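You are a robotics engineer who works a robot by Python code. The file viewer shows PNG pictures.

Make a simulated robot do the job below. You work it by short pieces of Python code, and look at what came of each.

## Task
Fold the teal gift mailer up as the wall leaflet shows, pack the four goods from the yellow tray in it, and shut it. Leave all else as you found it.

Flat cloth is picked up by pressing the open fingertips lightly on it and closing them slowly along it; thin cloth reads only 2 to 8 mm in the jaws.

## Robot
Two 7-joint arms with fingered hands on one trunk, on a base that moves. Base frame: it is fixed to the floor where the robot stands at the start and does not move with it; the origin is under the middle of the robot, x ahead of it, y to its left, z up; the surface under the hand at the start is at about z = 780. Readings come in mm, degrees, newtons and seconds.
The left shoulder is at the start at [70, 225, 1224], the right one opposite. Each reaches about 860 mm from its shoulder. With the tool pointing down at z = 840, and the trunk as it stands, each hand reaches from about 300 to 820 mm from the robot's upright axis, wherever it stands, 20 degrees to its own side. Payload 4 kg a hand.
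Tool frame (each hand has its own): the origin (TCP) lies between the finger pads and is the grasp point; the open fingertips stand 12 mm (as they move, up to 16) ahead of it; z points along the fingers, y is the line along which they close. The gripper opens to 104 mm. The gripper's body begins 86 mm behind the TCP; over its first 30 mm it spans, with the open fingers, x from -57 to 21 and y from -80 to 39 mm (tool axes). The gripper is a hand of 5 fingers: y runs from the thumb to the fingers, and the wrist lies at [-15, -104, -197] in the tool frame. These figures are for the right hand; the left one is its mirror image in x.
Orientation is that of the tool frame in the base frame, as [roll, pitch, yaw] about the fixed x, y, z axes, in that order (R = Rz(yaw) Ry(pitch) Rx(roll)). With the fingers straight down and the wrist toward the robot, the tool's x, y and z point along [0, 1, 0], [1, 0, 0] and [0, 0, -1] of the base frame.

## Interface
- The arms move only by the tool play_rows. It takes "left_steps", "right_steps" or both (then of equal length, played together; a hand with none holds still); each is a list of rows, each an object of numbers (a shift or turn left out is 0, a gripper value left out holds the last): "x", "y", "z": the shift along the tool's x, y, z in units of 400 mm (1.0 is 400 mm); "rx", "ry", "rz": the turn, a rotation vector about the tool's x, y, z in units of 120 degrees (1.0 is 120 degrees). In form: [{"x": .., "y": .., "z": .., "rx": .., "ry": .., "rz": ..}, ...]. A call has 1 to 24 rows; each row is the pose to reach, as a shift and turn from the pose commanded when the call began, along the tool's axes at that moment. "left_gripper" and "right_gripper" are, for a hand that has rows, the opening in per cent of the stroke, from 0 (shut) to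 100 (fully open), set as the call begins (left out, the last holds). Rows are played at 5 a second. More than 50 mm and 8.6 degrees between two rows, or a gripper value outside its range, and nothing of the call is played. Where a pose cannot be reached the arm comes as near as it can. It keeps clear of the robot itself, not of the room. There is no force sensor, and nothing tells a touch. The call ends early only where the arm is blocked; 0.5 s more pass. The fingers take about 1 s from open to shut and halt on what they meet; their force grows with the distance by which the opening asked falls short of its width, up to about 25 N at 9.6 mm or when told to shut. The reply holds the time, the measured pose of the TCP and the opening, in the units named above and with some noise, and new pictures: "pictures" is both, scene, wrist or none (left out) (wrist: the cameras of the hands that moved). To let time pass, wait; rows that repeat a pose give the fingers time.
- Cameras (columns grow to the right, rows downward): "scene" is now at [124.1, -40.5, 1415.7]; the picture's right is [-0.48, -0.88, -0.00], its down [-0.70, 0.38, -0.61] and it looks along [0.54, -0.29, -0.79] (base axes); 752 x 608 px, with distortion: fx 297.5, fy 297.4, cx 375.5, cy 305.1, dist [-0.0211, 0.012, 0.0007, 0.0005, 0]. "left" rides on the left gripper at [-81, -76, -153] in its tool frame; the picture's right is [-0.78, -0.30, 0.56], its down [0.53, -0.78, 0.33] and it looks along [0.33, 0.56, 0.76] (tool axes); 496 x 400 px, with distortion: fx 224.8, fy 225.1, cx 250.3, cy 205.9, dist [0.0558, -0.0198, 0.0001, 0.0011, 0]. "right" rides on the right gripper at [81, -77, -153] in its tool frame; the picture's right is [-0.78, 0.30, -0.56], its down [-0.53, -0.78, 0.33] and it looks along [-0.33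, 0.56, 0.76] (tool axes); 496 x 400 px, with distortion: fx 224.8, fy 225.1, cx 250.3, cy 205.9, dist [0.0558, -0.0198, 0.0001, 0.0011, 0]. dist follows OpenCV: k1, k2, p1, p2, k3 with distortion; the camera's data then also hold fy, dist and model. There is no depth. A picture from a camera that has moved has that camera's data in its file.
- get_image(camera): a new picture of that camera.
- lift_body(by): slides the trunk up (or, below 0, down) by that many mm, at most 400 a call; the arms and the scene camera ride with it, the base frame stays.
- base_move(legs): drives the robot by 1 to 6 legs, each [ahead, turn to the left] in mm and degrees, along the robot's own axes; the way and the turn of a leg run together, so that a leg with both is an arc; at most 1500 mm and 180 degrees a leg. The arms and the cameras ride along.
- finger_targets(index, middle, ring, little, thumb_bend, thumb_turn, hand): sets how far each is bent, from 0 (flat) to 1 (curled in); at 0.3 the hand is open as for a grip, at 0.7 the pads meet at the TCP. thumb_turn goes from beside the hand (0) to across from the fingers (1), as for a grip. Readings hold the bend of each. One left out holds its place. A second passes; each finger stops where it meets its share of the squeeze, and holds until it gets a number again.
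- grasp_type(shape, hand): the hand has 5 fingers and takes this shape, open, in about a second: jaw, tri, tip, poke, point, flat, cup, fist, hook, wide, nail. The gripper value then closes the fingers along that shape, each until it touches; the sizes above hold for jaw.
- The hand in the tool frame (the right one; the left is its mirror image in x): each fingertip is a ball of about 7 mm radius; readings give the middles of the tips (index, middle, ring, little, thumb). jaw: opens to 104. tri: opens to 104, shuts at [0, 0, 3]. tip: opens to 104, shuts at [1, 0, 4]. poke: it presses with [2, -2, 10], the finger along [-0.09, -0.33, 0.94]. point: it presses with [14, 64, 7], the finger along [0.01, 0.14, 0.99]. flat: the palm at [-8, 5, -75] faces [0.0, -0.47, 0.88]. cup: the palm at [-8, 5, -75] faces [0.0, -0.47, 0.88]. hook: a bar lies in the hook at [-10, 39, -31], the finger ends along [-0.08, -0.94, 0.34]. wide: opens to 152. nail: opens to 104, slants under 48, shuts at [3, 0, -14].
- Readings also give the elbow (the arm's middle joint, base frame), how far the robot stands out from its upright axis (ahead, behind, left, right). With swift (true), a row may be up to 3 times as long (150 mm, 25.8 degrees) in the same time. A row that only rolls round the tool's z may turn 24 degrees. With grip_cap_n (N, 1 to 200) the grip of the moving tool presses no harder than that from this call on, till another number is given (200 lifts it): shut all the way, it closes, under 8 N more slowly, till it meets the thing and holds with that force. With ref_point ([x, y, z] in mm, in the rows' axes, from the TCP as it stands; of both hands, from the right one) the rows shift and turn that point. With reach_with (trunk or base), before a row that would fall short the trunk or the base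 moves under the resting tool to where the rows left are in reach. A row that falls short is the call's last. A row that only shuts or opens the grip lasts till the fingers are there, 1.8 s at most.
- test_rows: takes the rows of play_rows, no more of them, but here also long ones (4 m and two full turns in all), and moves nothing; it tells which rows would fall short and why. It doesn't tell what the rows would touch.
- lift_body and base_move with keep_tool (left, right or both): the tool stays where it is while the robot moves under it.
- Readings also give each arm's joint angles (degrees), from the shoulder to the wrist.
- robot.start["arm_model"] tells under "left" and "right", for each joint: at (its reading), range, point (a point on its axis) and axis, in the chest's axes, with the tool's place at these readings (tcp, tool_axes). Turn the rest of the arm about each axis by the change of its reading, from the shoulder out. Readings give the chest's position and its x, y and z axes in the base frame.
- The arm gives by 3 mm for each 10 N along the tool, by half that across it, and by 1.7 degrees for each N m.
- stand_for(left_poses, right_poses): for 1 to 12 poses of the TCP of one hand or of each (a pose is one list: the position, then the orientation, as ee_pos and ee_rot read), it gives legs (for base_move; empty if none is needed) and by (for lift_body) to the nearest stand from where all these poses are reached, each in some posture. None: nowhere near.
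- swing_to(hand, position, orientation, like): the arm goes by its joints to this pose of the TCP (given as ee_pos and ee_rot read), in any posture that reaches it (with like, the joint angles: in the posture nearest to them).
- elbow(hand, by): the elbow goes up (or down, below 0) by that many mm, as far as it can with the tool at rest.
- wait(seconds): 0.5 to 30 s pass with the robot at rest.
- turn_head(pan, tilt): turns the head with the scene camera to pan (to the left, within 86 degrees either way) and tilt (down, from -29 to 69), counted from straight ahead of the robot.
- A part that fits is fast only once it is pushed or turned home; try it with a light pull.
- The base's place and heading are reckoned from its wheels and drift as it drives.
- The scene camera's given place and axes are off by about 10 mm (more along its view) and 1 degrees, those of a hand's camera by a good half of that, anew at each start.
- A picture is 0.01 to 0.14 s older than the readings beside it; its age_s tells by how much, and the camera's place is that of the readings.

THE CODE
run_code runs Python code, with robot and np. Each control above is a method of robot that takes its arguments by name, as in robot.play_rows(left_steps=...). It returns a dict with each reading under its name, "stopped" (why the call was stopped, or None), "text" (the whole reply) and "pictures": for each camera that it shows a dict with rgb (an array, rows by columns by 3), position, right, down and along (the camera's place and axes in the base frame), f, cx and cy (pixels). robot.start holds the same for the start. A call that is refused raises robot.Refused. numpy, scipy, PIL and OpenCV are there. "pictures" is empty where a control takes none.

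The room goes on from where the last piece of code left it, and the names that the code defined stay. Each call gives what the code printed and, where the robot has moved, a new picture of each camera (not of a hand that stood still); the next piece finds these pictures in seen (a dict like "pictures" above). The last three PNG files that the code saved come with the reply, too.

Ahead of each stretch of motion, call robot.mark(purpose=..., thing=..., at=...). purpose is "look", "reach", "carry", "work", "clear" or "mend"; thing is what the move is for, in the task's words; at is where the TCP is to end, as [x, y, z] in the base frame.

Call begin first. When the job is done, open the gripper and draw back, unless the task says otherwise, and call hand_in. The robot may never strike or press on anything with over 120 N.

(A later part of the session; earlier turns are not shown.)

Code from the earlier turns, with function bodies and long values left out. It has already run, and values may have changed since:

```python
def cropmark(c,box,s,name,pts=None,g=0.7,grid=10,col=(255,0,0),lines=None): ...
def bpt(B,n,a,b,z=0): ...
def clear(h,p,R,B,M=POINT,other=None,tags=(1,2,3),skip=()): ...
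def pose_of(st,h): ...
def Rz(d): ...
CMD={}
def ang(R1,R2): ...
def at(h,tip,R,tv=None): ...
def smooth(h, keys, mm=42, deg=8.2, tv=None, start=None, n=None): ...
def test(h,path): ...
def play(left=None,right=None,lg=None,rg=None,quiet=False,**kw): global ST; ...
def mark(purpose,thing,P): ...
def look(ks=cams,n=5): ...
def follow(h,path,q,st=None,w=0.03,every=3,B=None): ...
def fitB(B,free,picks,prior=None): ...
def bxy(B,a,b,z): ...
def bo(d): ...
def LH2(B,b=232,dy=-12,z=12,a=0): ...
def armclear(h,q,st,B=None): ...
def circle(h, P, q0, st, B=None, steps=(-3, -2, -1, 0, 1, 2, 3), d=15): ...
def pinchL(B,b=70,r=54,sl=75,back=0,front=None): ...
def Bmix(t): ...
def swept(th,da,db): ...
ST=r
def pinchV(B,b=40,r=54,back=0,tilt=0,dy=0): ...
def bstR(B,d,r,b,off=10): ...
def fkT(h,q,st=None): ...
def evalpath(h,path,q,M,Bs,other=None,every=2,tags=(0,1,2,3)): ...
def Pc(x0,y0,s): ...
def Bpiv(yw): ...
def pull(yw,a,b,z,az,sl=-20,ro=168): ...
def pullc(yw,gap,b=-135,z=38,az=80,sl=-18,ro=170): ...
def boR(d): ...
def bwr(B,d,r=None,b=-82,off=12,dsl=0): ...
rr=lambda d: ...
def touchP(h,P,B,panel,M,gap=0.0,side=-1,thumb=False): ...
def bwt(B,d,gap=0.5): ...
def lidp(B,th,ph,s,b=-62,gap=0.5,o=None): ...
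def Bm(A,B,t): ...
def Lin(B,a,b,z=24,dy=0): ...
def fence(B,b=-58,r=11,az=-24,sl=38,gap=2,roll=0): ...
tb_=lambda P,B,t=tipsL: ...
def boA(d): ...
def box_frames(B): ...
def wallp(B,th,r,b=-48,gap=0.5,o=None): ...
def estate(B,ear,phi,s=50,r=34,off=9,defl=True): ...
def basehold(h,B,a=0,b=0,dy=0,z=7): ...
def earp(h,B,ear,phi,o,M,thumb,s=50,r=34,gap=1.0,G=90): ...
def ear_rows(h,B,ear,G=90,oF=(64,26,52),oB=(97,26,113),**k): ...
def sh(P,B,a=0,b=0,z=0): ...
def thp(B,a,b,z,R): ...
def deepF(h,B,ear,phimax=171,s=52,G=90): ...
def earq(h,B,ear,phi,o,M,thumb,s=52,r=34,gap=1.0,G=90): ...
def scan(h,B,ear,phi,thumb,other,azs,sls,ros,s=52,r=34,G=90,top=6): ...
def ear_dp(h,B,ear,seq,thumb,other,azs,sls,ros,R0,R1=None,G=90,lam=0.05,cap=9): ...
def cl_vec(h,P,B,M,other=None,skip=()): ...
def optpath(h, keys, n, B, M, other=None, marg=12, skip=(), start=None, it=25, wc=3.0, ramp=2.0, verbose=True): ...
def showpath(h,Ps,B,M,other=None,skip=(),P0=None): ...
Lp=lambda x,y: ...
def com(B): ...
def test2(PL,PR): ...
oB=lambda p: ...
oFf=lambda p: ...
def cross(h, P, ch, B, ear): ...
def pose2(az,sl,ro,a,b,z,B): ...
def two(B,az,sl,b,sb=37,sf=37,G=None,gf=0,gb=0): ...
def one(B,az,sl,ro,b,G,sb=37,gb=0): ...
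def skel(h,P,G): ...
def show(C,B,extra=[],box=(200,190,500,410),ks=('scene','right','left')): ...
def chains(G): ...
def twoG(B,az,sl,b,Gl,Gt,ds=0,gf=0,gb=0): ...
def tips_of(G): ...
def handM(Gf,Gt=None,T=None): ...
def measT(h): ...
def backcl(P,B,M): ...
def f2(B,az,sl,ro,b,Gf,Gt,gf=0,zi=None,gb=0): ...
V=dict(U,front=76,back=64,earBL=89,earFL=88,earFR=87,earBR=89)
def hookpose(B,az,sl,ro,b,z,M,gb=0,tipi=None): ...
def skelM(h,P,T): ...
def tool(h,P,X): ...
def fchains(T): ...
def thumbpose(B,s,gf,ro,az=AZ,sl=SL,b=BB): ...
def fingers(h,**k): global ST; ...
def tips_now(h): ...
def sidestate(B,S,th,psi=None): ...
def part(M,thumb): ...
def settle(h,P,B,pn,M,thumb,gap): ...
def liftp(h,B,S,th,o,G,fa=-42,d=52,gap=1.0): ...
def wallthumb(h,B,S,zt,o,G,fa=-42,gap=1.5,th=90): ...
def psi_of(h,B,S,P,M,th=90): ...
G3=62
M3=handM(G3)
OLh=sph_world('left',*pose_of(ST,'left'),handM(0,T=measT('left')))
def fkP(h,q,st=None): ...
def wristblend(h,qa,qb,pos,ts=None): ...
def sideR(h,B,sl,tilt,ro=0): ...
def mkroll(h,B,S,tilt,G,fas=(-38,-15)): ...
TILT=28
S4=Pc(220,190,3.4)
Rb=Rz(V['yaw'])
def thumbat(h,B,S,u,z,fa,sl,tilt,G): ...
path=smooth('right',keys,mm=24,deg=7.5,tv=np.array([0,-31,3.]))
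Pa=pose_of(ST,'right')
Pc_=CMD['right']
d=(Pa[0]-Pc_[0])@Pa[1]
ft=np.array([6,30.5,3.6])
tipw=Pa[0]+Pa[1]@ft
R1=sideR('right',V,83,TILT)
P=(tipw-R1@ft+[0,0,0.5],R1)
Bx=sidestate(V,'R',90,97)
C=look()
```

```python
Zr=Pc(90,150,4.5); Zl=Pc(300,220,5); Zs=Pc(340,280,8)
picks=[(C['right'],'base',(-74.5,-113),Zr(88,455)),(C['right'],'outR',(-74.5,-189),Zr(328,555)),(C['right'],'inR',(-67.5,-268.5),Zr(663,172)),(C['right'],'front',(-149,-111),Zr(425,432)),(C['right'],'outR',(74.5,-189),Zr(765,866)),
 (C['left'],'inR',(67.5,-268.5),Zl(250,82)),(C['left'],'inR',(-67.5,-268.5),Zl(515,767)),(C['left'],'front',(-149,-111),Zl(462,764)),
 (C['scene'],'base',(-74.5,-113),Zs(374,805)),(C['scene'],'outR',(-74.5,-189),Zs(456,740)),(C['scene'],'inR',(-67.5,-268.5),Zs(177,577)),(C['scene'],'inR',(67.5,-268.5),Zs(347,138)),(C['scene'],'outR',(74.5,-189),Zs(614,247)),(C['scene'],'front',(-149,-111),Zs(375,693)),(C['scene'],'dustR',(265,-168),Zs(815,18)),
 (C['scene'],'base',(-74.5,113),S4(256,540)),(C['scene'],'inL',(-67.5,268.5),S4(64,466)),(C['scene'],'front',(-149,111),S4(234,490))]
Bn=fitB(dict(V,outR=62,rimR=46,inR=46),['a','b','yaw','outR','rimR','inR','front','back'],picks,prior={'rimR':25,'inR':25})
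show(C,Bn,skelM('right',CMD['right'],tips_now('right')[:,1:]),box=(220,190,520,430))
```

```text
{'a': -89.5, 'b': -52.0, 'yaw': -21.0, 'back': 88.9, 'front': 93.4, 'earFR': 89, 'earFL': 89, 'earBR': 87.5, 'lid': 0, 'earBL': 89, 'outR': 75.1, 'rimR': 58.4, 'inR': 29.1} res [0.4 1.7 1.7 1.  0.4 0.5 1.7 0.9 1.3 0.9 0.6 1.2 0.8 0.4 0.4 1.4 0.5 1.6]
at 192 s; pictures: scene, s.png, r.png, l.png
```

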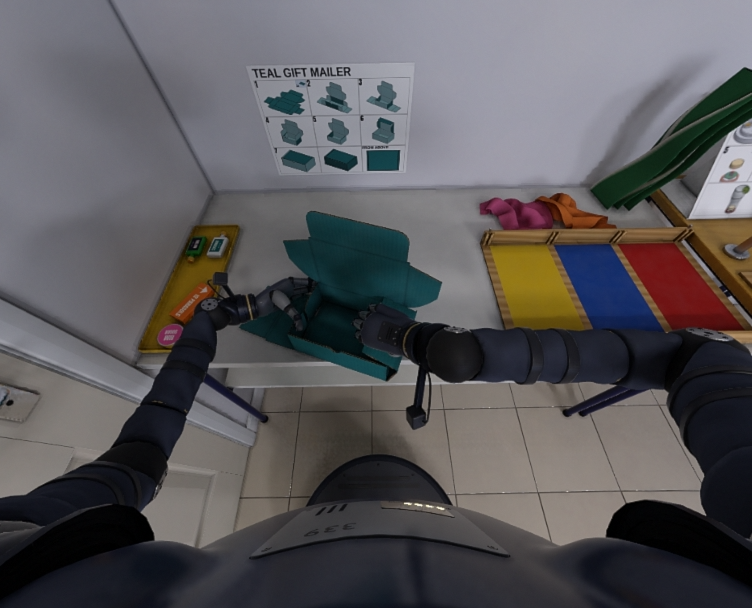

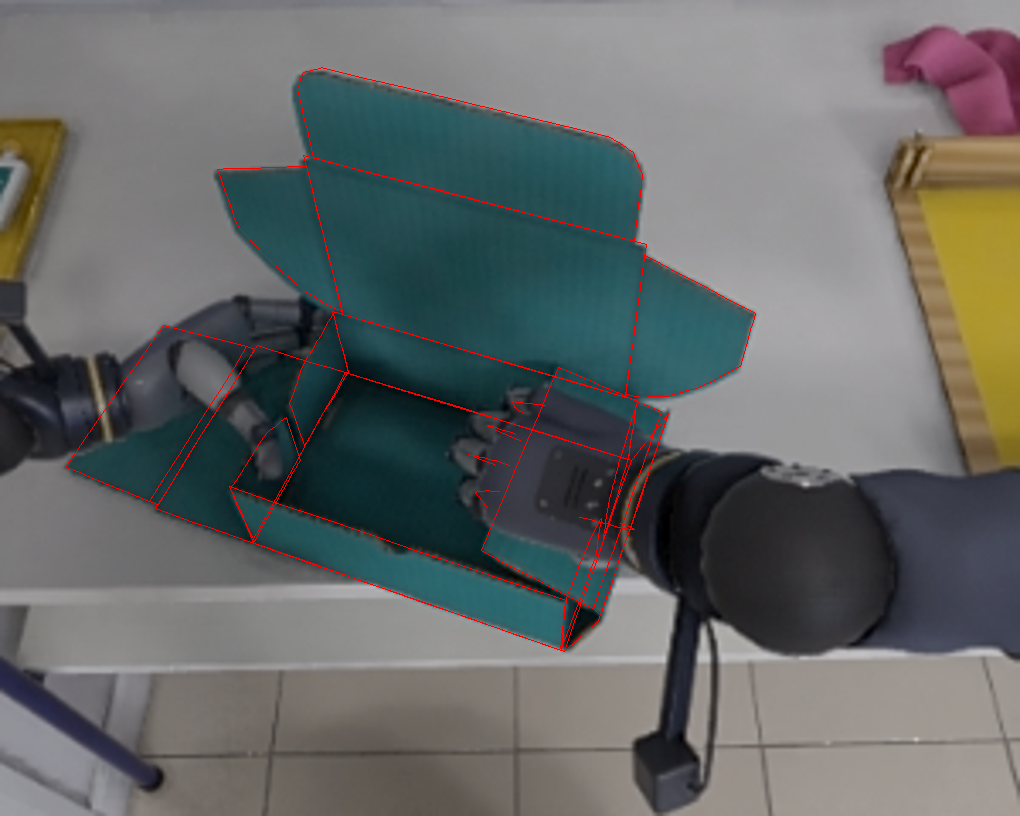

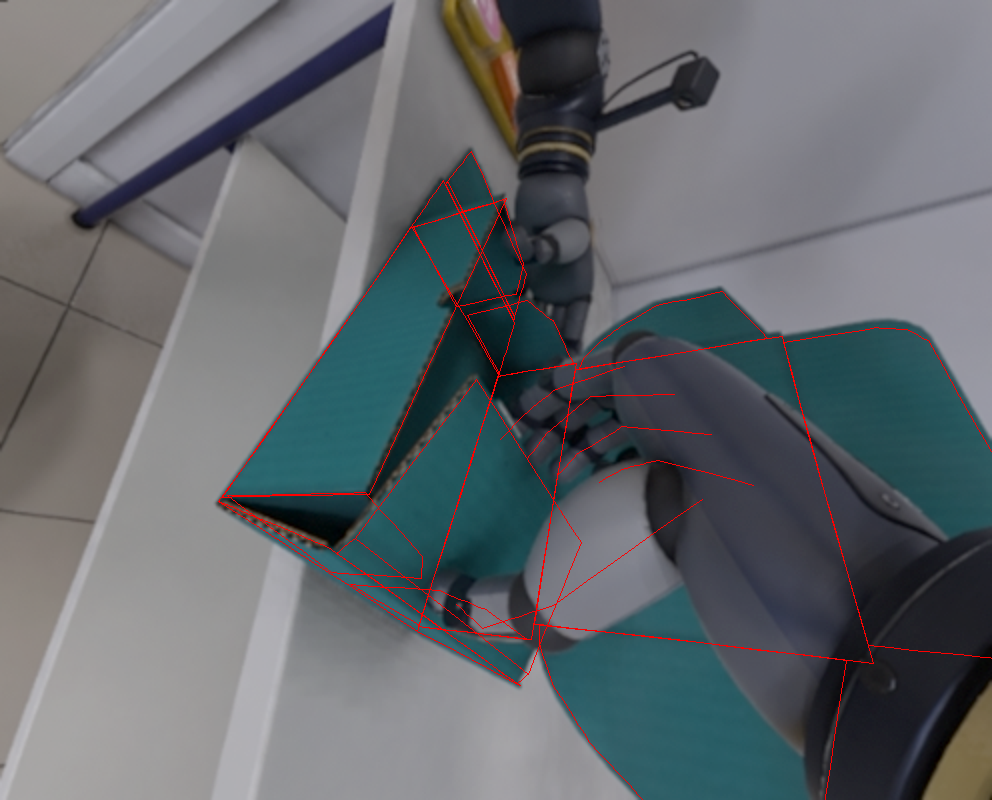

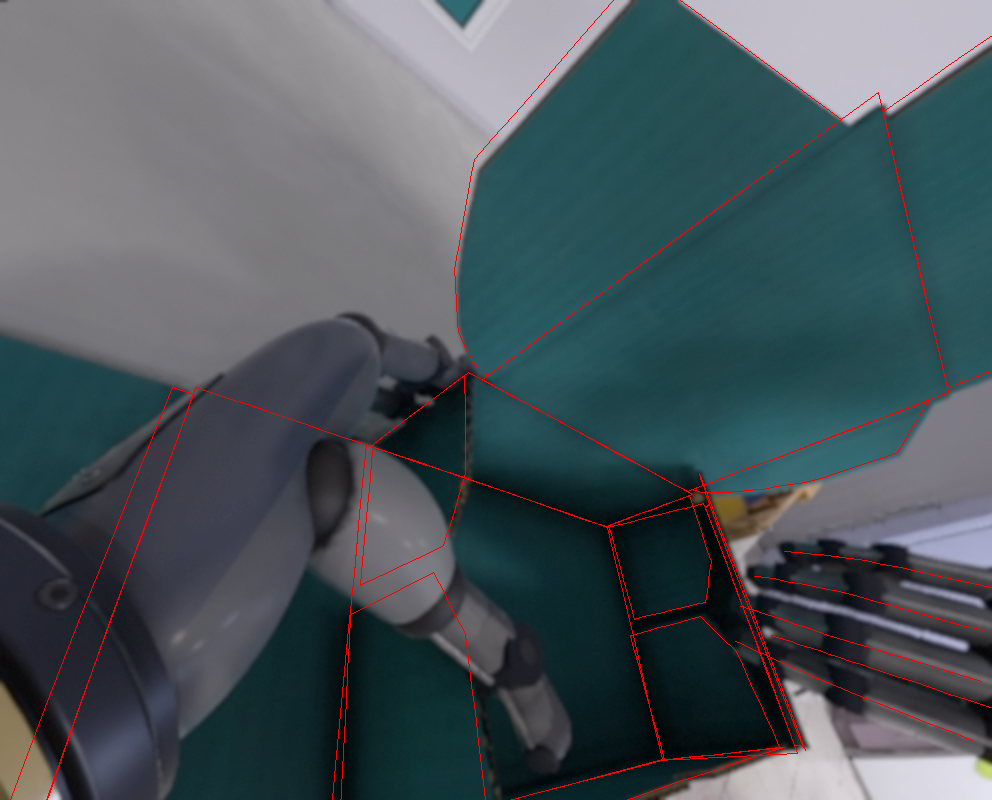

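```python
NOW=Bn; V.update(a=Bn['a'],b=Bn['b'],yaw=Bn['yaw'],front=92,back=90); Rb=Rz(V['yaw'])
R,t=box_frames(NOW)['inR']; T=tips_now('right')@CMD['right'][1].T+CMD['right'][0]
print(((T-t)@R).round(1))
print([(Rb.T@(x-bxy(V,0,-113,0))).round() for x in T])
REST=dict(V,outR=47,rimR=38,inR=24)
def fingerp(h,B,S,d,fa,sl,tilt,G,gap):
    sg=1 if S=='L' else -1
    P=at(h,bpt(B,'in'+S,fa,sg*(196+d),-9),sideR(h,B,sl,tilt),np.array([6,G/2,4.]))
    return settle(h,P,B,'in'+S,handM(G),False,gap)
P0=fingerp('right',REST,'R',40,-20,40,TILT,G3,14)
Pup=(CMD['right'][0]+Rb@np.array([0,2,16.]),CMD['right'][1])
obst=[dict(V,outR=o,rimR=r_,inR=i_) for o,r_,i_ in ((60,48,27),(52,42,25))]+[REST]*7
mid=optpath('right',[(Pup[0]+[0,0,50],Pup[1]),(P0[0]+Rb@np.array([0,0,60.]),P0[1]),P0],9,obst,M3,OLh,marg=14,start=Pup,ramp=3,wc=4)
print([clear('right',*P,REST,M3,tags=(0,1,2,3))[0][:2] for P in mid])
```

```text
[[ -23.4 -271.    12.6]
 [  -8.6 -272.3    4.7]
 [   3.4 -273.3   -6.6]
 [  11.2 -279.2  -23.6]
 [ -23.1 -198.    -2.9]]
[array([-23.,  61.,  90.]), array([-9., 60., 98.]), array([  3.,  57., 109.]), array([ 11.,  58., 127.]), array([-23., -14.,  83.])]
   0 [-144. -141.  897.] d 22 4.6 [(6.2, 'inR', 0), (32.1, 'rimR', 0)]
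   1 [-151. -160.  907.] d 22 4.9 [(9.2, 'inR', 0), (42.4, 'rimR', 0)]
   2 [-157. -177.  915.] d 20 5.1 [(14.0, 'inR', 0), (51.8, 'rimR', 0)]
   3 [-162. -191.  920.] d 17 5.2 [(15.6, 'inR', 0), (52.9, 'dustR', 0)]
   4 [-167. -205.  922.] d 14 5.1 [(13.7, 'inR', 0), (52.5, 'dustR', 0)]
   5 [-171. -216.  915.] d 13 4.9 [(13.6, 'inR', 0), (52.4, 'dustR', 0)]
   6 [-173. -223.  902.] d 16 4.7 [(13.8, 'inR', 0), (51.2, 'rimR', 0)]
   7 [-175. -228.  885.] d 18 4.4 [(15.3, 'inR', 0), (44.8, 'rimR', 0)]
   8 [-176. -232.  867.] d 18 4.1 [(15.5, 'inR', 0), (37.6, 'rimR', 0)]
[(-7.7, 'inR'), (-3.7, 'inR'), (14.0, 'inR'), (15.6, 'inR'), (13.7, 'inR'), (13.6, 'inR'), (13.8, 'inR'), (15.3, 'inR'), (15.5, 'inR')]
at 192 s; pictures: scene
```

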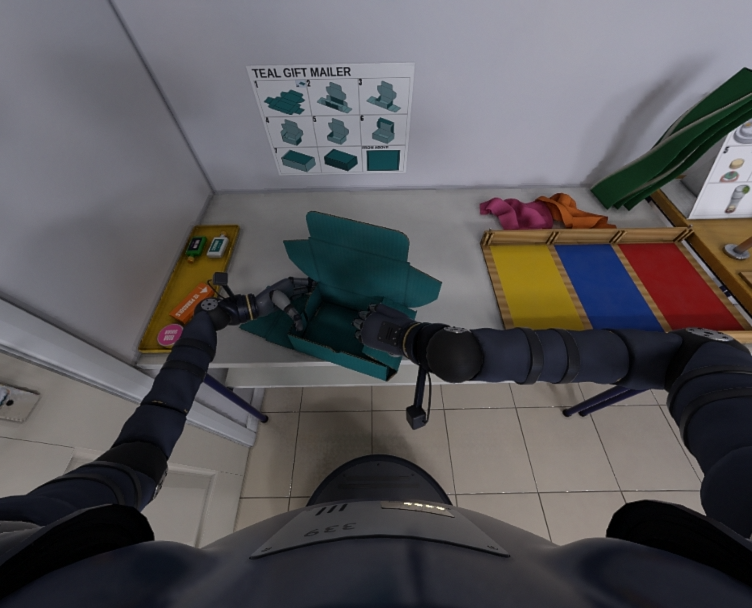

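```python
R1=sideR('right',V,72,TILT); p0=CMD['right'][0]
path=smooth('right',[(p0+Rb@np.array([0,2,16.]),CMD['right'][1]),(p0+Rb@np.array([0,-22,58.]),R1)],n=4)
mark('mend','right side wall of the mailer (lift off to come at it from outside)',path[-1])
play(right=path,rg=60)
print(ST['right_fingertips'])
C=look()
show(C,REST,skelM('right',pose_of(ST,'right'),measT('right')),box=(220,190,520,430))
```

```text
stopped: None t 193.0 chest z 1223.9
  right tcp [-144.7 -146.8  929.1] off [ 0.9 -1.5  0.6] 0.5 deg w 63.9 idx [-134.1 -109.6  934.9] thumb [-155.6 -181.8  915.7] elbow [-316. -574. 1062.] 
     q [45.8, 48.4, -82.0, 137.8, 4.1, -51.6, 26.6] bend [0.46, 0.46, 0.46, 0.46, 0.45, 1.0]
[[5.7, 38.5, 4.0], [-10.7, 39.2, 4.3], [-27.5, 38.7, 0.1], [-42.4, 40.3, -12.0], [-1.1, -38.9, 2.4]]
at 193 s; pictures: scene, right, s.png, r.png, l.png
```

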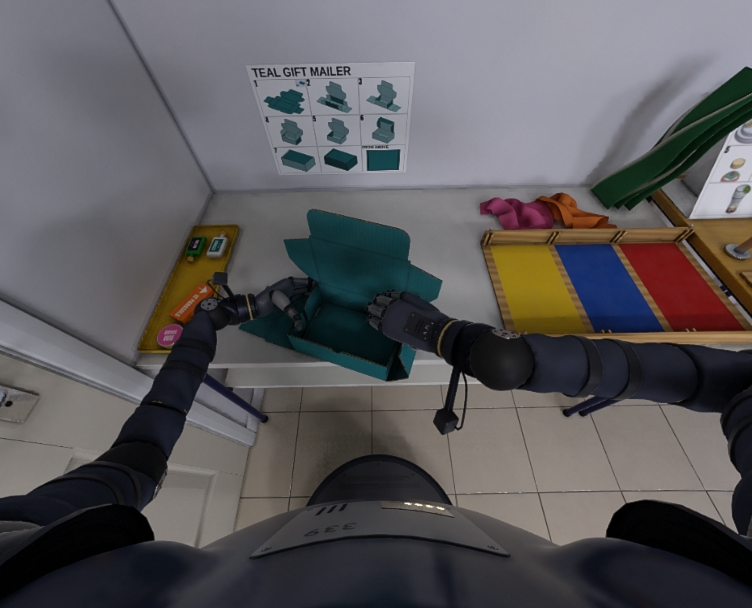

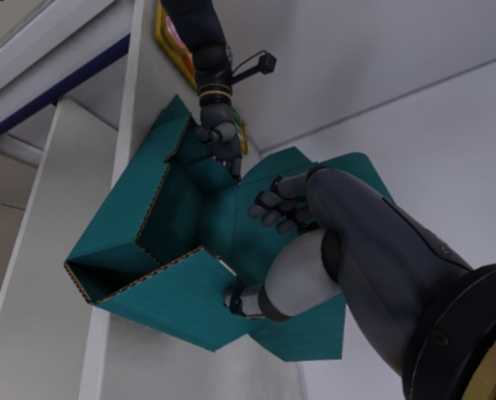

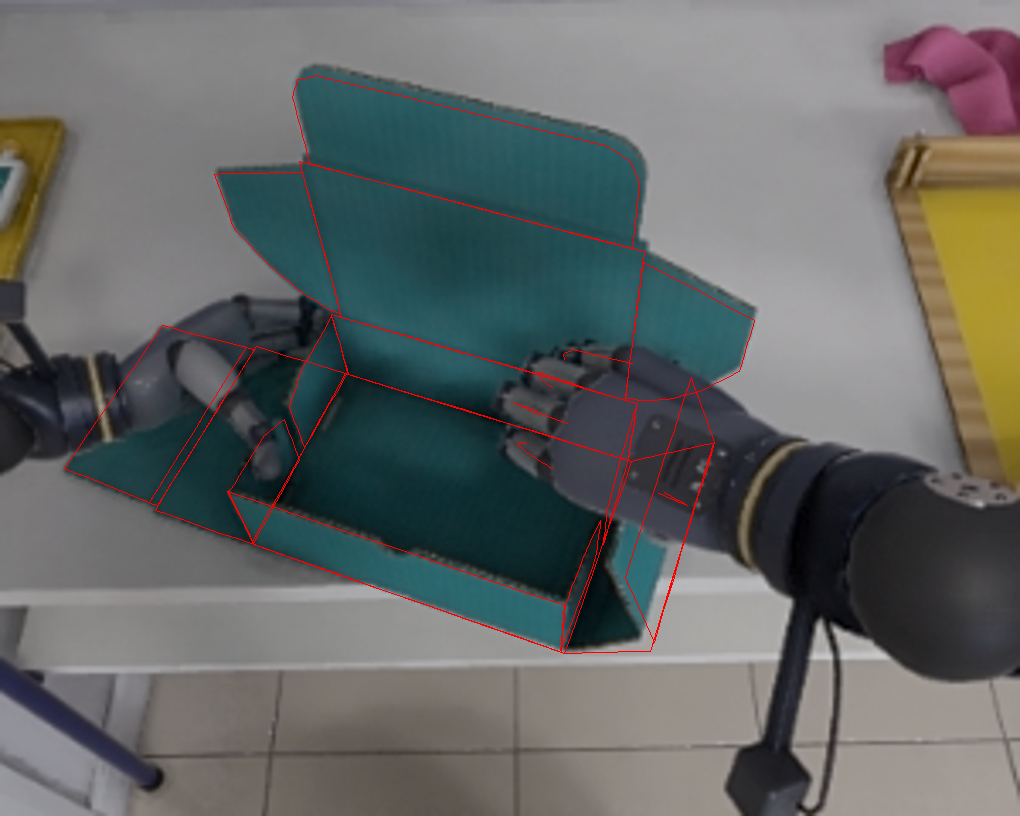

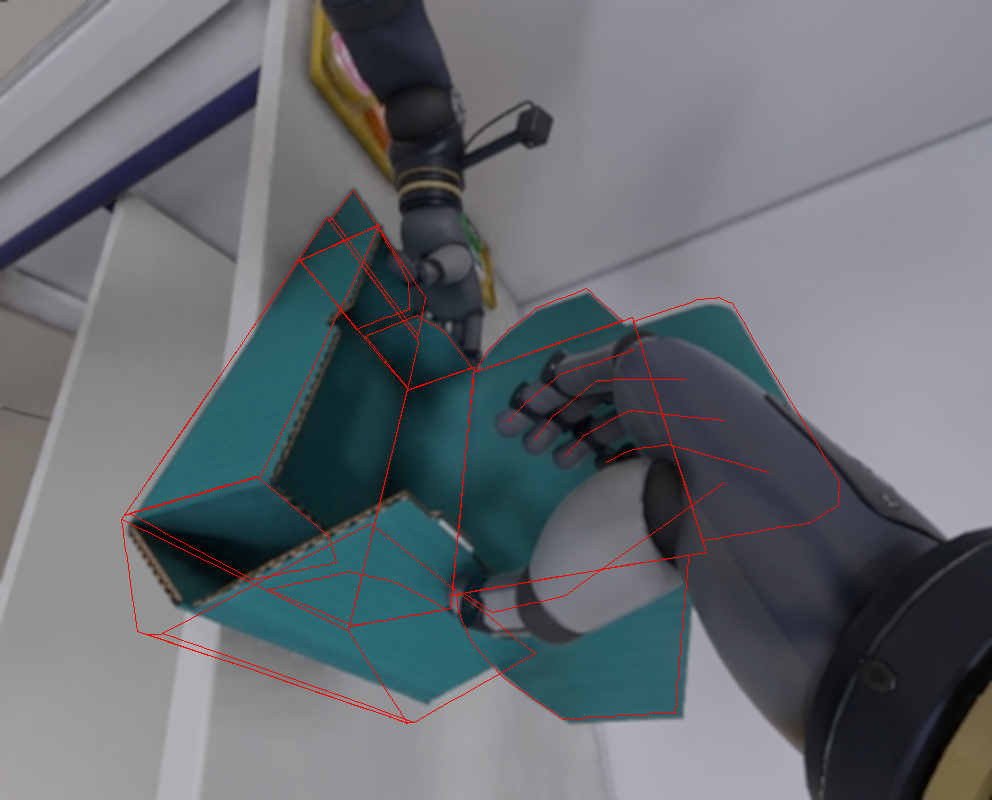

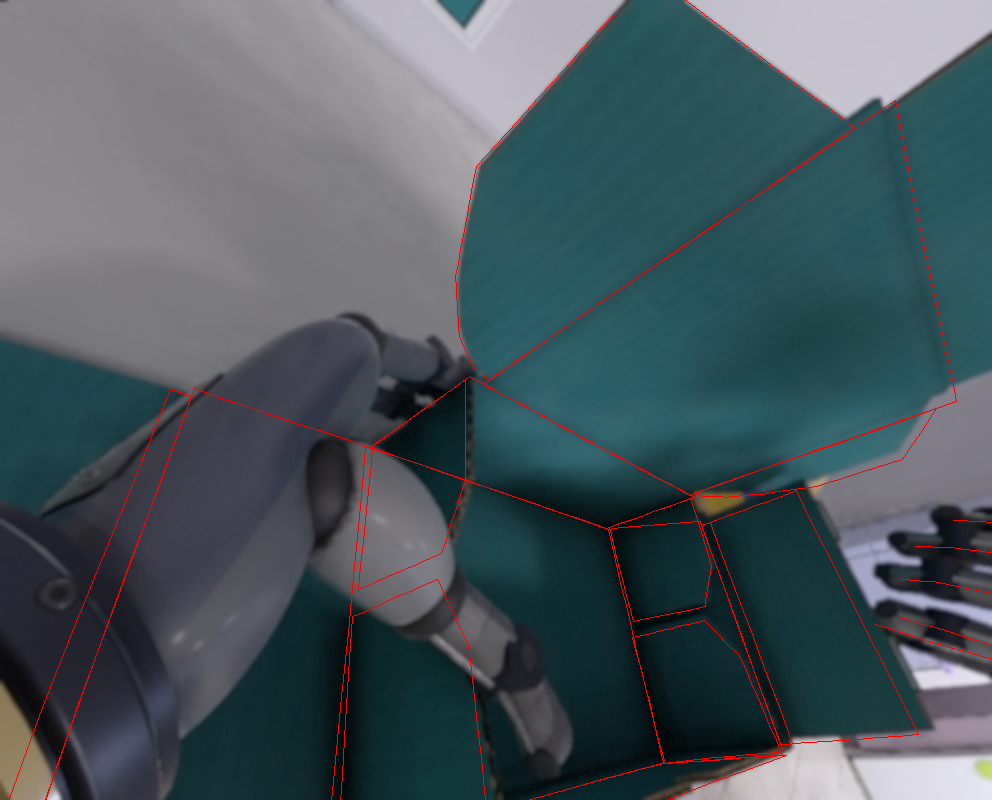

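```python
picks=[(C['right'],'base',(-74.5,-113),Lp(129,523)),(C['right'],'outR',(-74.5,-189),Lp(180,604)),(C['right'],'inR',(-67.5,-268.5),Lp(405,495)),(C['right'],'front',(-149,-111),Lp(271,484)),(C['right'],'outR',(74.5,-189),Lp(428,703)),(C['right'],'dustR',(265,-168),Lp(683,716)),
 (C['left'],'inR',(67.5,-268.5),Lp(810,484)),(C['left'],'inR',(-67.5,-268.5),Lp(931,728)),(C['left'],'outR',(-74.5,-189),Lp(792,740)),(C['left'],'lid',(296.5,102.5),Lp(879,98)),
 (C['scene'],'base',(-74.5,-113),S4(565,649)),(C['scene'],'outR',(-74.5,-189),S4(641,636)),(C['scene'],'inR',(-67.5,-268.5),S4(606,566)),(C['scene'],'front',(-149,-111),S4(565,601)),(C['scene'],'dustR',(265,-168),S4(756,308)),(C['scene'],'dustL',(265,168),S4(216,170)),
 (C['scene'],'base',(-74.5,113),S4(254,541)),(C['scene'],'inL',(-67.5,268.5),S4(65,467)),(C['scene'],'front',(-149,111),S4(232,490))]
Bn=fitB(dict(V,outR=57,rimR=32,inR=24),['a','b','yaw','outR','rimR','inR','front','back','roll','dz'],picks,prior={'rimR':15,'inR':15,'dz':4,'roll':4})
R,t=box_frames(Bn)['inR']; Pm=pose_of(ST,'right'); T=np.array(ST['right_fingertips'])@Pm[1].T+Pm[0]; print(((T-t)@R).round(1))
show(C,Bn,box=(220,190,520,430),ks=('scene','right'))
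```

```text
{'a': -87.3, 'b': -54.7, 'yaw': -21.0, 'back': 89.7, 'front': 92.8, 'earFR': 89, 'earFL': 89, 'earBR': 87.5, 'lid': 0, 'earBL': 89, 'outR': 55.8, 'rimR': 31.7, 'inR': 21.7, 'roll': -0.6, 'dz': -0.0} res [1.5 0.4 0.4 0.7 0.8 1.4 4.  1.3 3.2 1.7 1.1 0.4 2.2 1.2 1.4 0.8 0.6 1.6 0.9]
[[ -24.1 -304.9   53.6]
 [  -9.4 -311.3   49.7]
 [   3.4 -320.2   42.3]
 [  10.9 -335.2   32.9]
 [ -18.2 -261.4  -10.6]]
at 193 s; pictures: s.png, r.png
```

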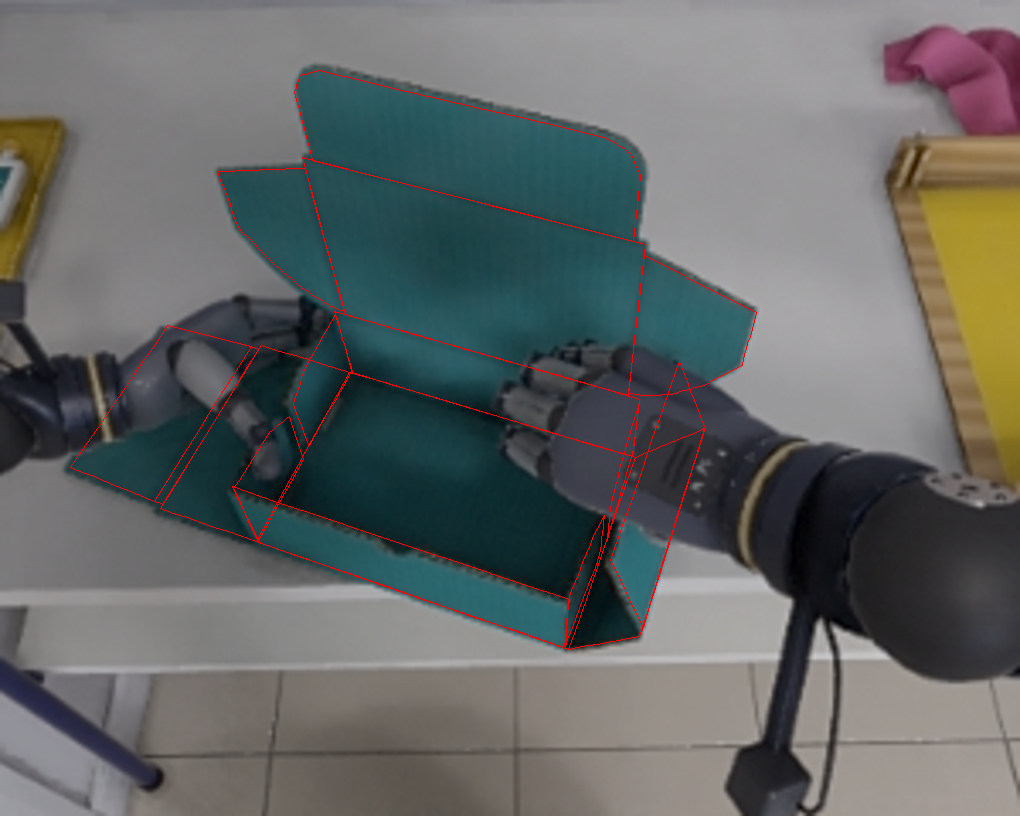

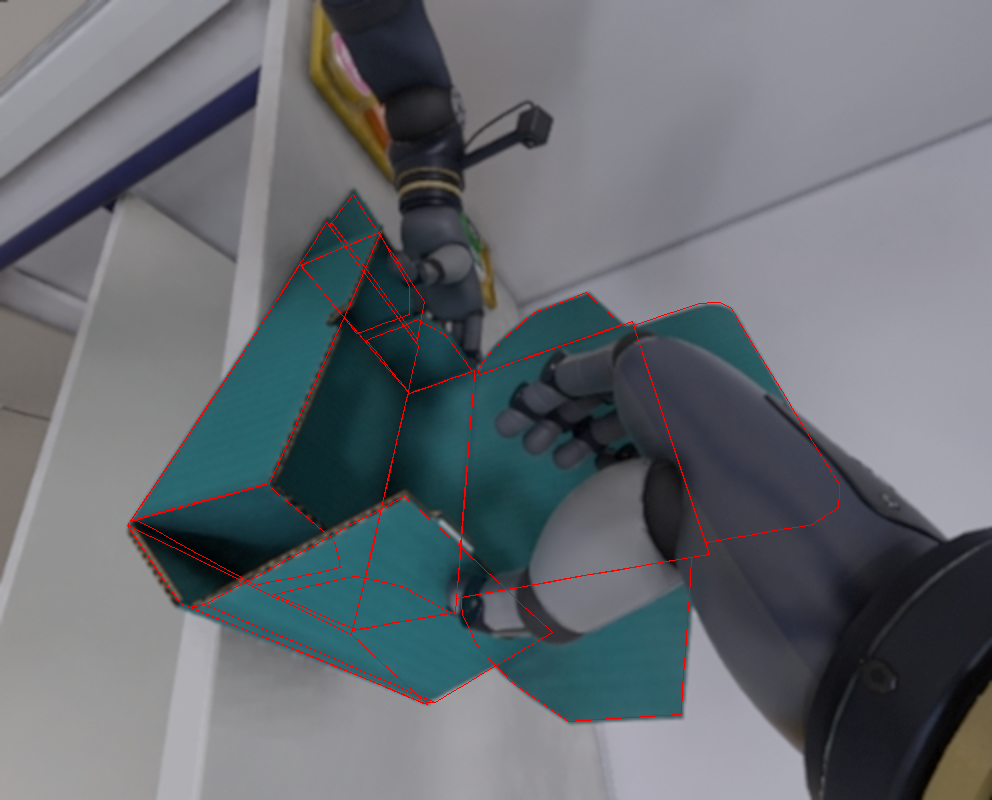

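```python
V.update(a=-87.6,b=-54.3,yaw=-21.0,front=92.5,back=90); Rb=Rz(V['yaw'])
def give(h):
    Pa=pose_of(ST,h); d=(Pa[0]-CMD[h][0])@Pa[1]; return float(np.hypot(d[2]*3.33,np.hypot(d[0],d[1])*6.67))
def gplay(h,path,cuts,lim=35,**kw):
    # contact strokes in short parts; stop and take the load off if the arm gives too much
    i=0
    for c in list(cuts)+[len(path)]:
        if c<=i: continue
        play(**{h:path[i:c]},**(kw if i==0 else {})); i=c; f=give(h); print('   force est %.0f N after row %d'%(f,c))
        if f>lim:
            Pa=pose_of(ST,h); play(**{h:[(Pa[0]+(CMD[h][0]-Pa[0])*min(1,8/f),Pa[1])]}); print('GUARD: relieved'); return False
    return True
G3=66; M3=handM(G3); TH3=np.array([0,-G3/2,3.])
def rel(B,S,P,v): return (Rz(B['yaw']).T@(P[0]+P[1]@v-bxy(B,0,113 if S=='L' else -113,0))).round()
REST=dict(V,outR=48,rimR=31,inR=22)
PUSH=[fingerp('right',dict(REST,outR=th),'R',43,-16,sl,TILT,G3,g) for th,sl,g in ((48,40,10),(58,40,0.5),(69,39,0.5),(79,38,0.5))]
ROLL=[wallthumb('right',V,'R',zt,(sl,TILT),G3,fa=-15,gap=g) for zt,sl,g in ((56,39,3),(56,47,2.5),(56,55,2.5),(56,63,2.5),(55,70,2.5),(52,77,2.5),(48,83,3))]
for P in PUSH: print('thumb',rel(V,'R',P,TH3),'index',rel(V,'R',P,np.array([6,33,4.])))
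for P in ROLL: print('thumb',rel(V,'R',P,TH3),psi_of('right',V,'R',P,M3))
obst=[dict(REST,outR=o) for o in (54,50)]+[REST]*5
mid=optpath('right',[(PUSH[0][0]+Rb@np.array([0,-5,55.]),sideR('right',V,55,TILT)),PUSH[0]],7,obst,[handM(74),handM(70)]+[M3]*5,OLh,marg=15,ramp=2,wc=4)
path=mid+PUSH[1:]+ROLL
follow('right',smooth('right',path,deg=3),np.array(ST['right_joint angles']),w=0.0,every=7)
print(test('right',path))
```

```text
thumb [ -11. -108.   62.] index [-16. -63. 110.]
thumb [-11. -80.  68.] index [-16. -34. 116.]
thumb [-11. -56.  72.] index [-16. -12. 120.]
thumb [-11. -35.  71.] index [-16.   9. 121.]
thumb [-15. -13.  57.] (np.float64(67.0), 34, 4)
thumb [-15. -12.  57.] (np.float64(79.0), 36, 4)
thumb [-15. -12.  57.] (np.float64(90.0), 39, 4)
thumb [-15. -12.  57.] (np.float64(101.0), 41, 4)
thumb [-15. -12.  56.] (np.float64(110.0), 44, 4)
thumb [-15. -12.  53.] (np.float64(121.0), 48, 4)
thumb [-15. -13.  49.] (np.float64(130.0), 53, 4)
   0 [-152. -165.  929.] d 21 4.6 [(12.3, 'inR', 0), (55.3, 'dustR', 0)]
   1 [-158. -186.  929.] d 22 4.9 [(21.5, 'inR', 0), (53.9, 'dustR', 0)]
   2 [-165. -206.  927.] d 21 5.0 [(20.6, 'inR', 0), (52.4, 'dustR', 0)]
   3 [-170. -223.  921.] d 19 4.9 [(14.7, 'inR', 0), (52.0, 'dustR', 0)]
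   4 [-173. -235.  908.] d 18 4.6 [(14.5, 'inR', 0), (55.5, 'dustR', 0)]
   5 [-173. -239.  888.] d 20 4.2 [(14.9, 'inR', 0), (54.2, 'rimR', 0)]
   6 [-172. -238.  867.] d 21 3.8 [(11.5, 'inR', 0), (38.5, 'rimR', 0)]
   0 [ 43.  51. -81. 139.   0. -48.  29.] err 0.0 elbow [-331. -582. 1064.] (109, 'torso')
   7 [-17.  59. -29. 132. -73.  -3.  88.] err 0.0 elbow [-522. -613. 1049.] (122, 'torso')
   14 [-16.  26. -26. 116. -82.  14.  77.] err 0.0 elbow [-551. -470.  930.] (59, 'torso')
   21 [ -16.   11.  -20.  124. -144.   42.  121.] err 0.0 elbow [-555. -393.  907.] (24, 'torso')
   28 [ -11.    2.  -25.  124. -163.   64.  126.] err 33.4 elbow [-524. -340.  896.] (-11, 'torso')
every row is in reach
at 193 s; pictures: scene
```

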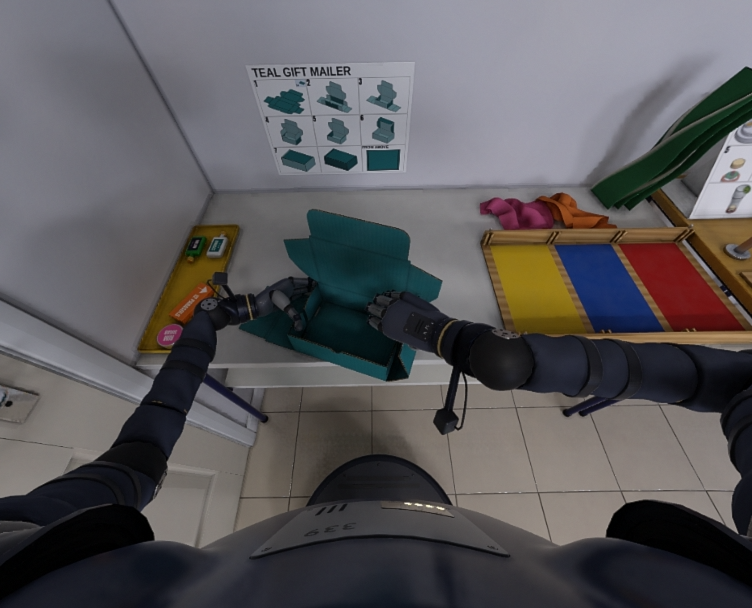

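```python
G3=70; M3=handM(G3); TH3=np.array([0,-G3/2,3.])
PUSH=[fingerp('right',dict(REST,outR=th),'R',d,-16,sl,TILT,G3,g) for th,d,sl,g in ((48,40,49,10),(58,35,48,0.5),(69,31,48,0.5),(79,31,48,0.5))]
ROLL=[wallthumb('right',V,'R',zt,(sl,TILT),G3,fa=-15,gap=g) for zt,sl,g in ((57,49,6),(57,55,2.5),(57,62,2.5),(57,69,2.5),(56,76,2.5),(54,82,3))]
for P in PUSH: print('thumb',rel(V,'R',P,TH3),'index',rel(V,'R',P,np.array([6,35,4.])))
for P in ROLL: print('thumb',rel(V,'R',P,TH3),psi_of('right',V,'R',P,M3))
mid=optpath('right',[(PUSH[0][0]+Rb@np.array([0,-5,55.]),sideR('right',V,58,TILT)),PUSH[0]],6,obst[:6],[handM(74)]+[M3]*5,OLh,marg=15,ramp=2,wc=4)
path=mid+PUSH[1:]
print(test('right',path+ROLL))
mark('work','right side wall of the mailer (push it up again)',ROLL[-1])
gplay('right',path,[],rg=54)
C=look(); Bx=dict(REST,outR=79)
show(C,Bx,skelM('right',pose_of(ST,'right'),measT('right')),box=(220,190,520,430),ks=('scene','right'))
```

```text
thumb [ -11. -119.   64.] index [-16. -63. 107.]
thumb [-11. -92.  64.] index [-16. -37. 108.]
thumb [-11. -73.  66.] index [-16. -18. 110.]
thumb [-11. -53.  68.] index [-16.   1. 112.]
thumb [-15. -15.  58.] (np.float64(77.0), 38, 4)
thumb [-15. -12.  58.] (np.float64(86.0), 43, 4)
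thumb [-15. -12.  58.] (np.float64(95.0), 45, 4)
thumb [-15. -12.  58.] (np.float64(104.0), 48, 4)
thumb [-15. -12.  57.] (np.float64(113.0), 51, 4)
thumb [-15. -13.  55.] (np.float64(121.0), 53, 4)
   0 [-154. -170.  929.] d 26 4.0 [(17.7, 'inR', 0), (55.0, 'dustR', 0)]
   1 [-162. -195.  929.] d 27 4.2 [(24.1, 'inR', 0), (53.4, 'dustR', 0)]
   2 [-169. -219.  925.] d 25 4.2 [(14.8, 'inR', 0), (51.8, 'dustR', 0)]
   3 [-174. -236.  913.] d 22 4.0 [(14.1, 'inR', 0), (53.8, 'dustR', 0)]
   4 [-175. -242.  891.] d 22 3.5 [(14.9, 'inR', 0), (55.9, 'dustR', 0)]
   5 [-174. -243.  867.] d 24 3.1 [(11.5, 'inR', 0), (35.8, 'rimR', 0)]
every row is in reach
stopped: None t 195.5 chest z 1223.5
  right tcp [-150.5 -183.2  870.7] off [-0.2 -0.7 -0.7] 0.3 deg w 56.1 idx [-142.7 -154.1  889.5] thumb [-158.1 -207.7  844.9] elbow [-536. -535.  966.] 
     q [-15.4, 38.8, -28.9, 122.8, -106.1, 8.2, 108.5] bend [0.48, 0.48, 0.48, 0.48, 0.49, 1.0]
   force est 7 N after row 9
at 196 s; pictures: scene, right, s.png, r.png
```

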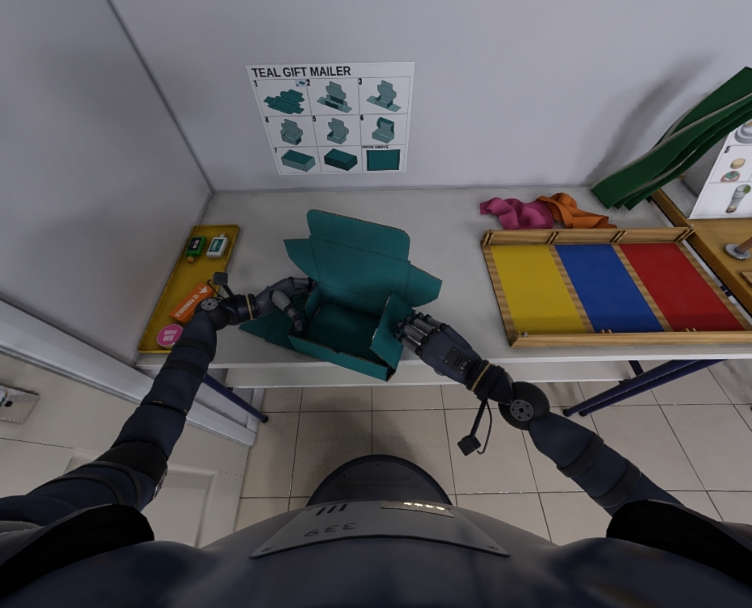

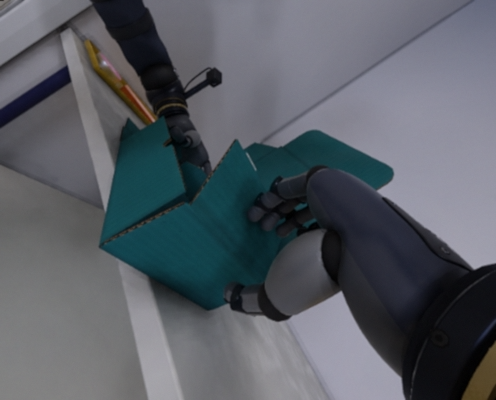

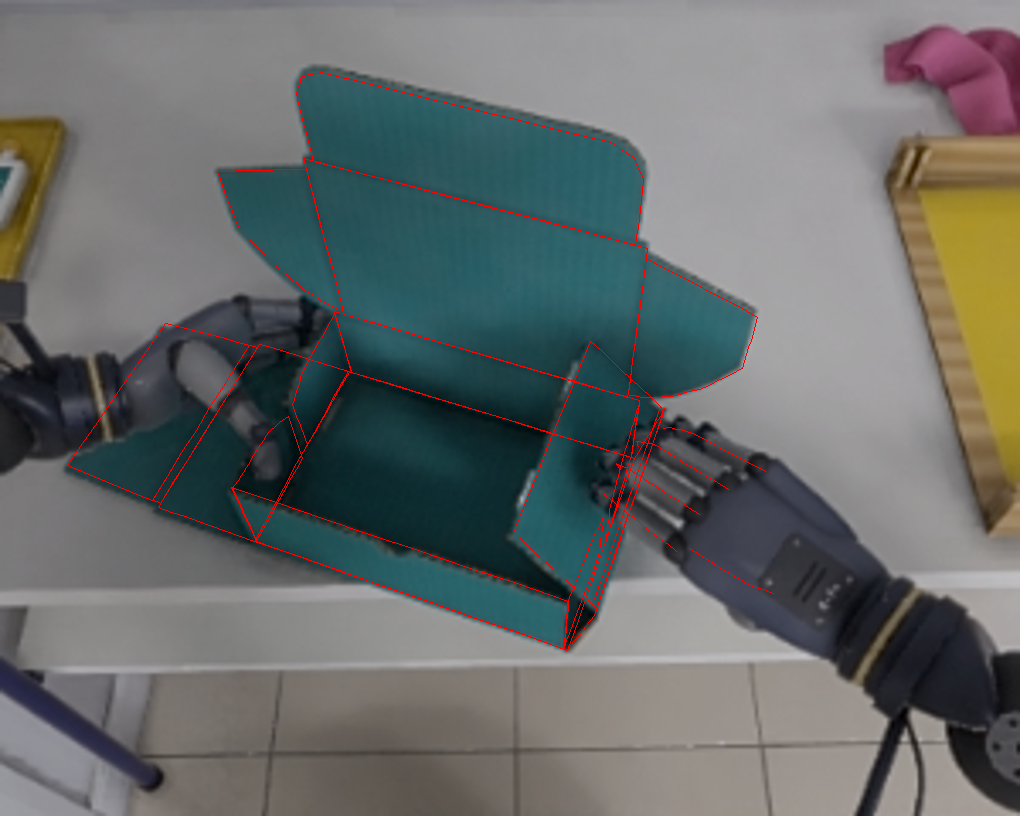

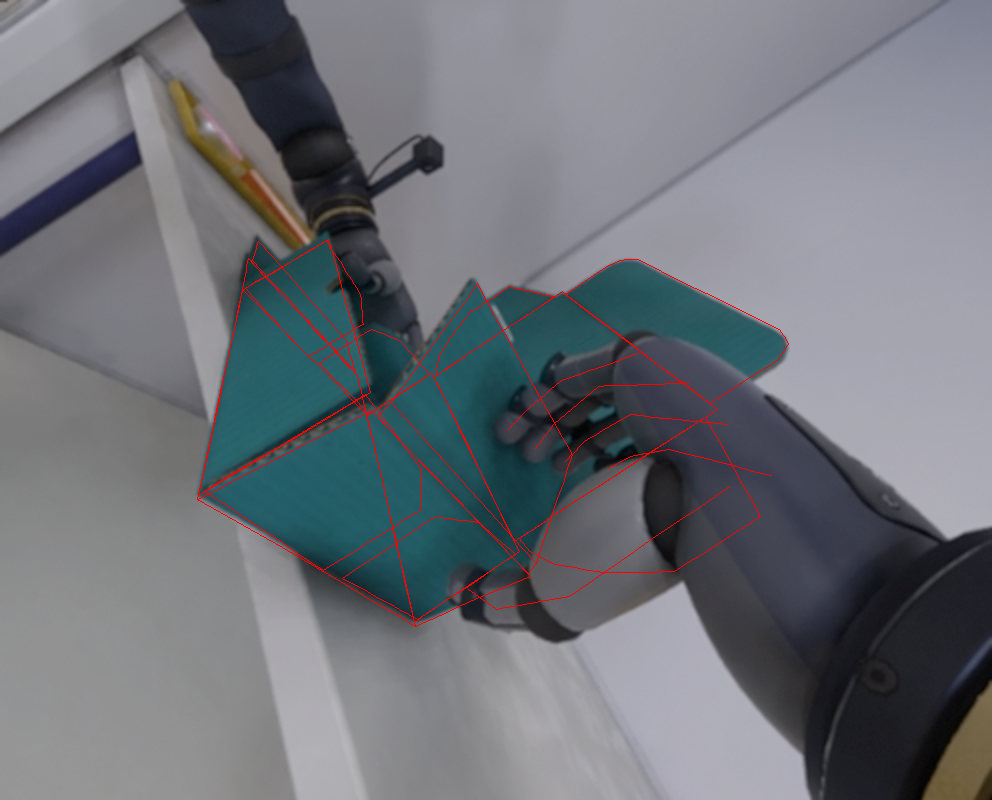

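```python
def pinchp(h,B,S,u,z,fa,sl,tilt):
    sg=1 if S=='L' else -1
    return at(h,bxy(B,fa,sg*(113-u),z),sideR(h,B,sl,tilt),np.array([0,0,3.]))
FIN=pinchp('right',V,'R',3.5,32,-13,90,TILT)
keys=[thumbat('right',V,'R',-36,59,-13,48,TILT,G3)]+ROLL+[FIN]
print(test('right',keys))
q=np.array(ST['right_joint angles'])
for w in (0,0.03,0.08): print(w); follow('right',smooth('right',keys,deg=2,mm=6),q,w=w,every=6)
circle('right',CMD['right'],q,ST,steps=(-4,4))
```

```text
right hand would fall short: row 8 (row 8: joint 5 at its end (1 is at the shoulder); short by 33.0 mm and 10.0 degrees; another posture of the arm reaches the last pose; with reach_with the robot looks for a place from which the rows are in reach)
0
   0 [ -15.   39.  -30.  122. -106.    8.  108.] err 0.0 elbow [-534. -532.  964.] (87, 'torso')
   6 [ -15.   27.  -27.  120. -117.   16.  111.] err 0.0 elbow [-544. -475.  931.] (61, 'torso')
   12 [ -16.   14.  -21.  124. -141.   38.  121.] err 0.0 elbow [-553. -407.  909.] (31, 'torso')
   18 [ -13.    7.  -23.  125. -157.   53.  126.] err 0.0 elbow [-538. -369.  900.] (11, 'torso')
   24 [  -9.    4.  -27.  124. -163.   66.  129.] err 42.3 elbow [-515. -348.  895.] (-2, 'torso')
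   29 [  -2.   16.  -37.  123. -163.   66.  144.] err 57.2 elbow [-476. -416.  903.] (36, 'torso')
0.03
   0 [ -15.   38.  -29.  122. -104.    9.  106.] err 0.0 elbow [-537. -528.  962.] (85, 'torso')
   6 [ -17.   22.  -23.  120. -113.   21.  104.] err 0.0 elbow [-558. -452.  924.] (51, 'torso')
   12 [ -19.    5.  -15.  124. -137.   44.  110.] err 0.0 elbow [-570. -359.  906.] (7, 'torso')
   18 [ -16.   -2.  -17.  125. -155.   58.  114.] err 0.0 elbow [-556. -318.  902.] (-27, 'torso')
   24 [ -10.    1.  -25.  124. -163.   66.  125.] err 43.0 elbow [-522. -333.  895.] (-15, 'torso')
   29 [  -4.   13.  -33.  123. -163.   67.  139.] err 58.8 elbow [-489. -397.  899.] (27, 'torso')
0.08
   0 [ -16.   36.  -27.  122. -103.   10.  104.] err 0.0 elbow [-542. -522.  958.] (82, 'torso')
   6 [ -19.   19.  -20.  120. -112.   25.  101.] err 0.0 elbow [-566. -435.  920.] (43, 'torso')
   12 [ -19.    3.  -14.  124. -136.   46.  107.] err 0.0 elbow [-574. -346.  906.] (-2, 'torso')
   18 [ -16.   -2.  -17.  125. -155.   58.  115.] err 0.0 elbow [-555. -319.  902.] (-26, 'torso')
   24 [ -10.    3.  -25.  124. -163.   66.  127.] err 42.7 elbow [-519. -340.  895.] (-9, 'torso')
   29 [  -6.   11.  -31.  123. -163.   67.  136.] err 60.0 elbow [-497. -385.  897.] (21, 'torso')
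    [ -11.   44.  -36.  123. -148.    2.  154.] [-513. -557.  981.] [(97, 'torso'), (151, 'rackF')]
    [ -11.   44.  -36.  123. -142.    2.  148.] [-514. -556.  980.] [(97, 'torso'), (151, 'rackF')]
    [ -11.   44.  -35.  123. -135.    2.  140.] [-516. -555.  979.] [(96, 'torso'), (151, 'rackF')]
    [ -12.   43.  -35.  123. -125.    3.  130.] [-518. -552.  977.] [(95, 'torso'), (151, 'rackF')]
    [ -15.   39.  -30.  123. -105.    7.  108.] [-534. -536.  967.] [(88, 'torso'), (151, 'rackF')]
    [ -23.   23.  -15.  123. -100.   26.   94.] [-583. -459.  934.] [(54, 'torso'), (151, 'rackF')]
    [ -25.    1.    0.  123. -105.   49.   85.] [-606. -337.  917.] [(-1, 'torso'), (151, 'rackF')]
    [ -22.  -22.   15.  123. -112.   72.   76.] [-580. -215.  931.] [(-117, 'torso'), (151, 'rackF')]
at 196 s; pictures: scene
```

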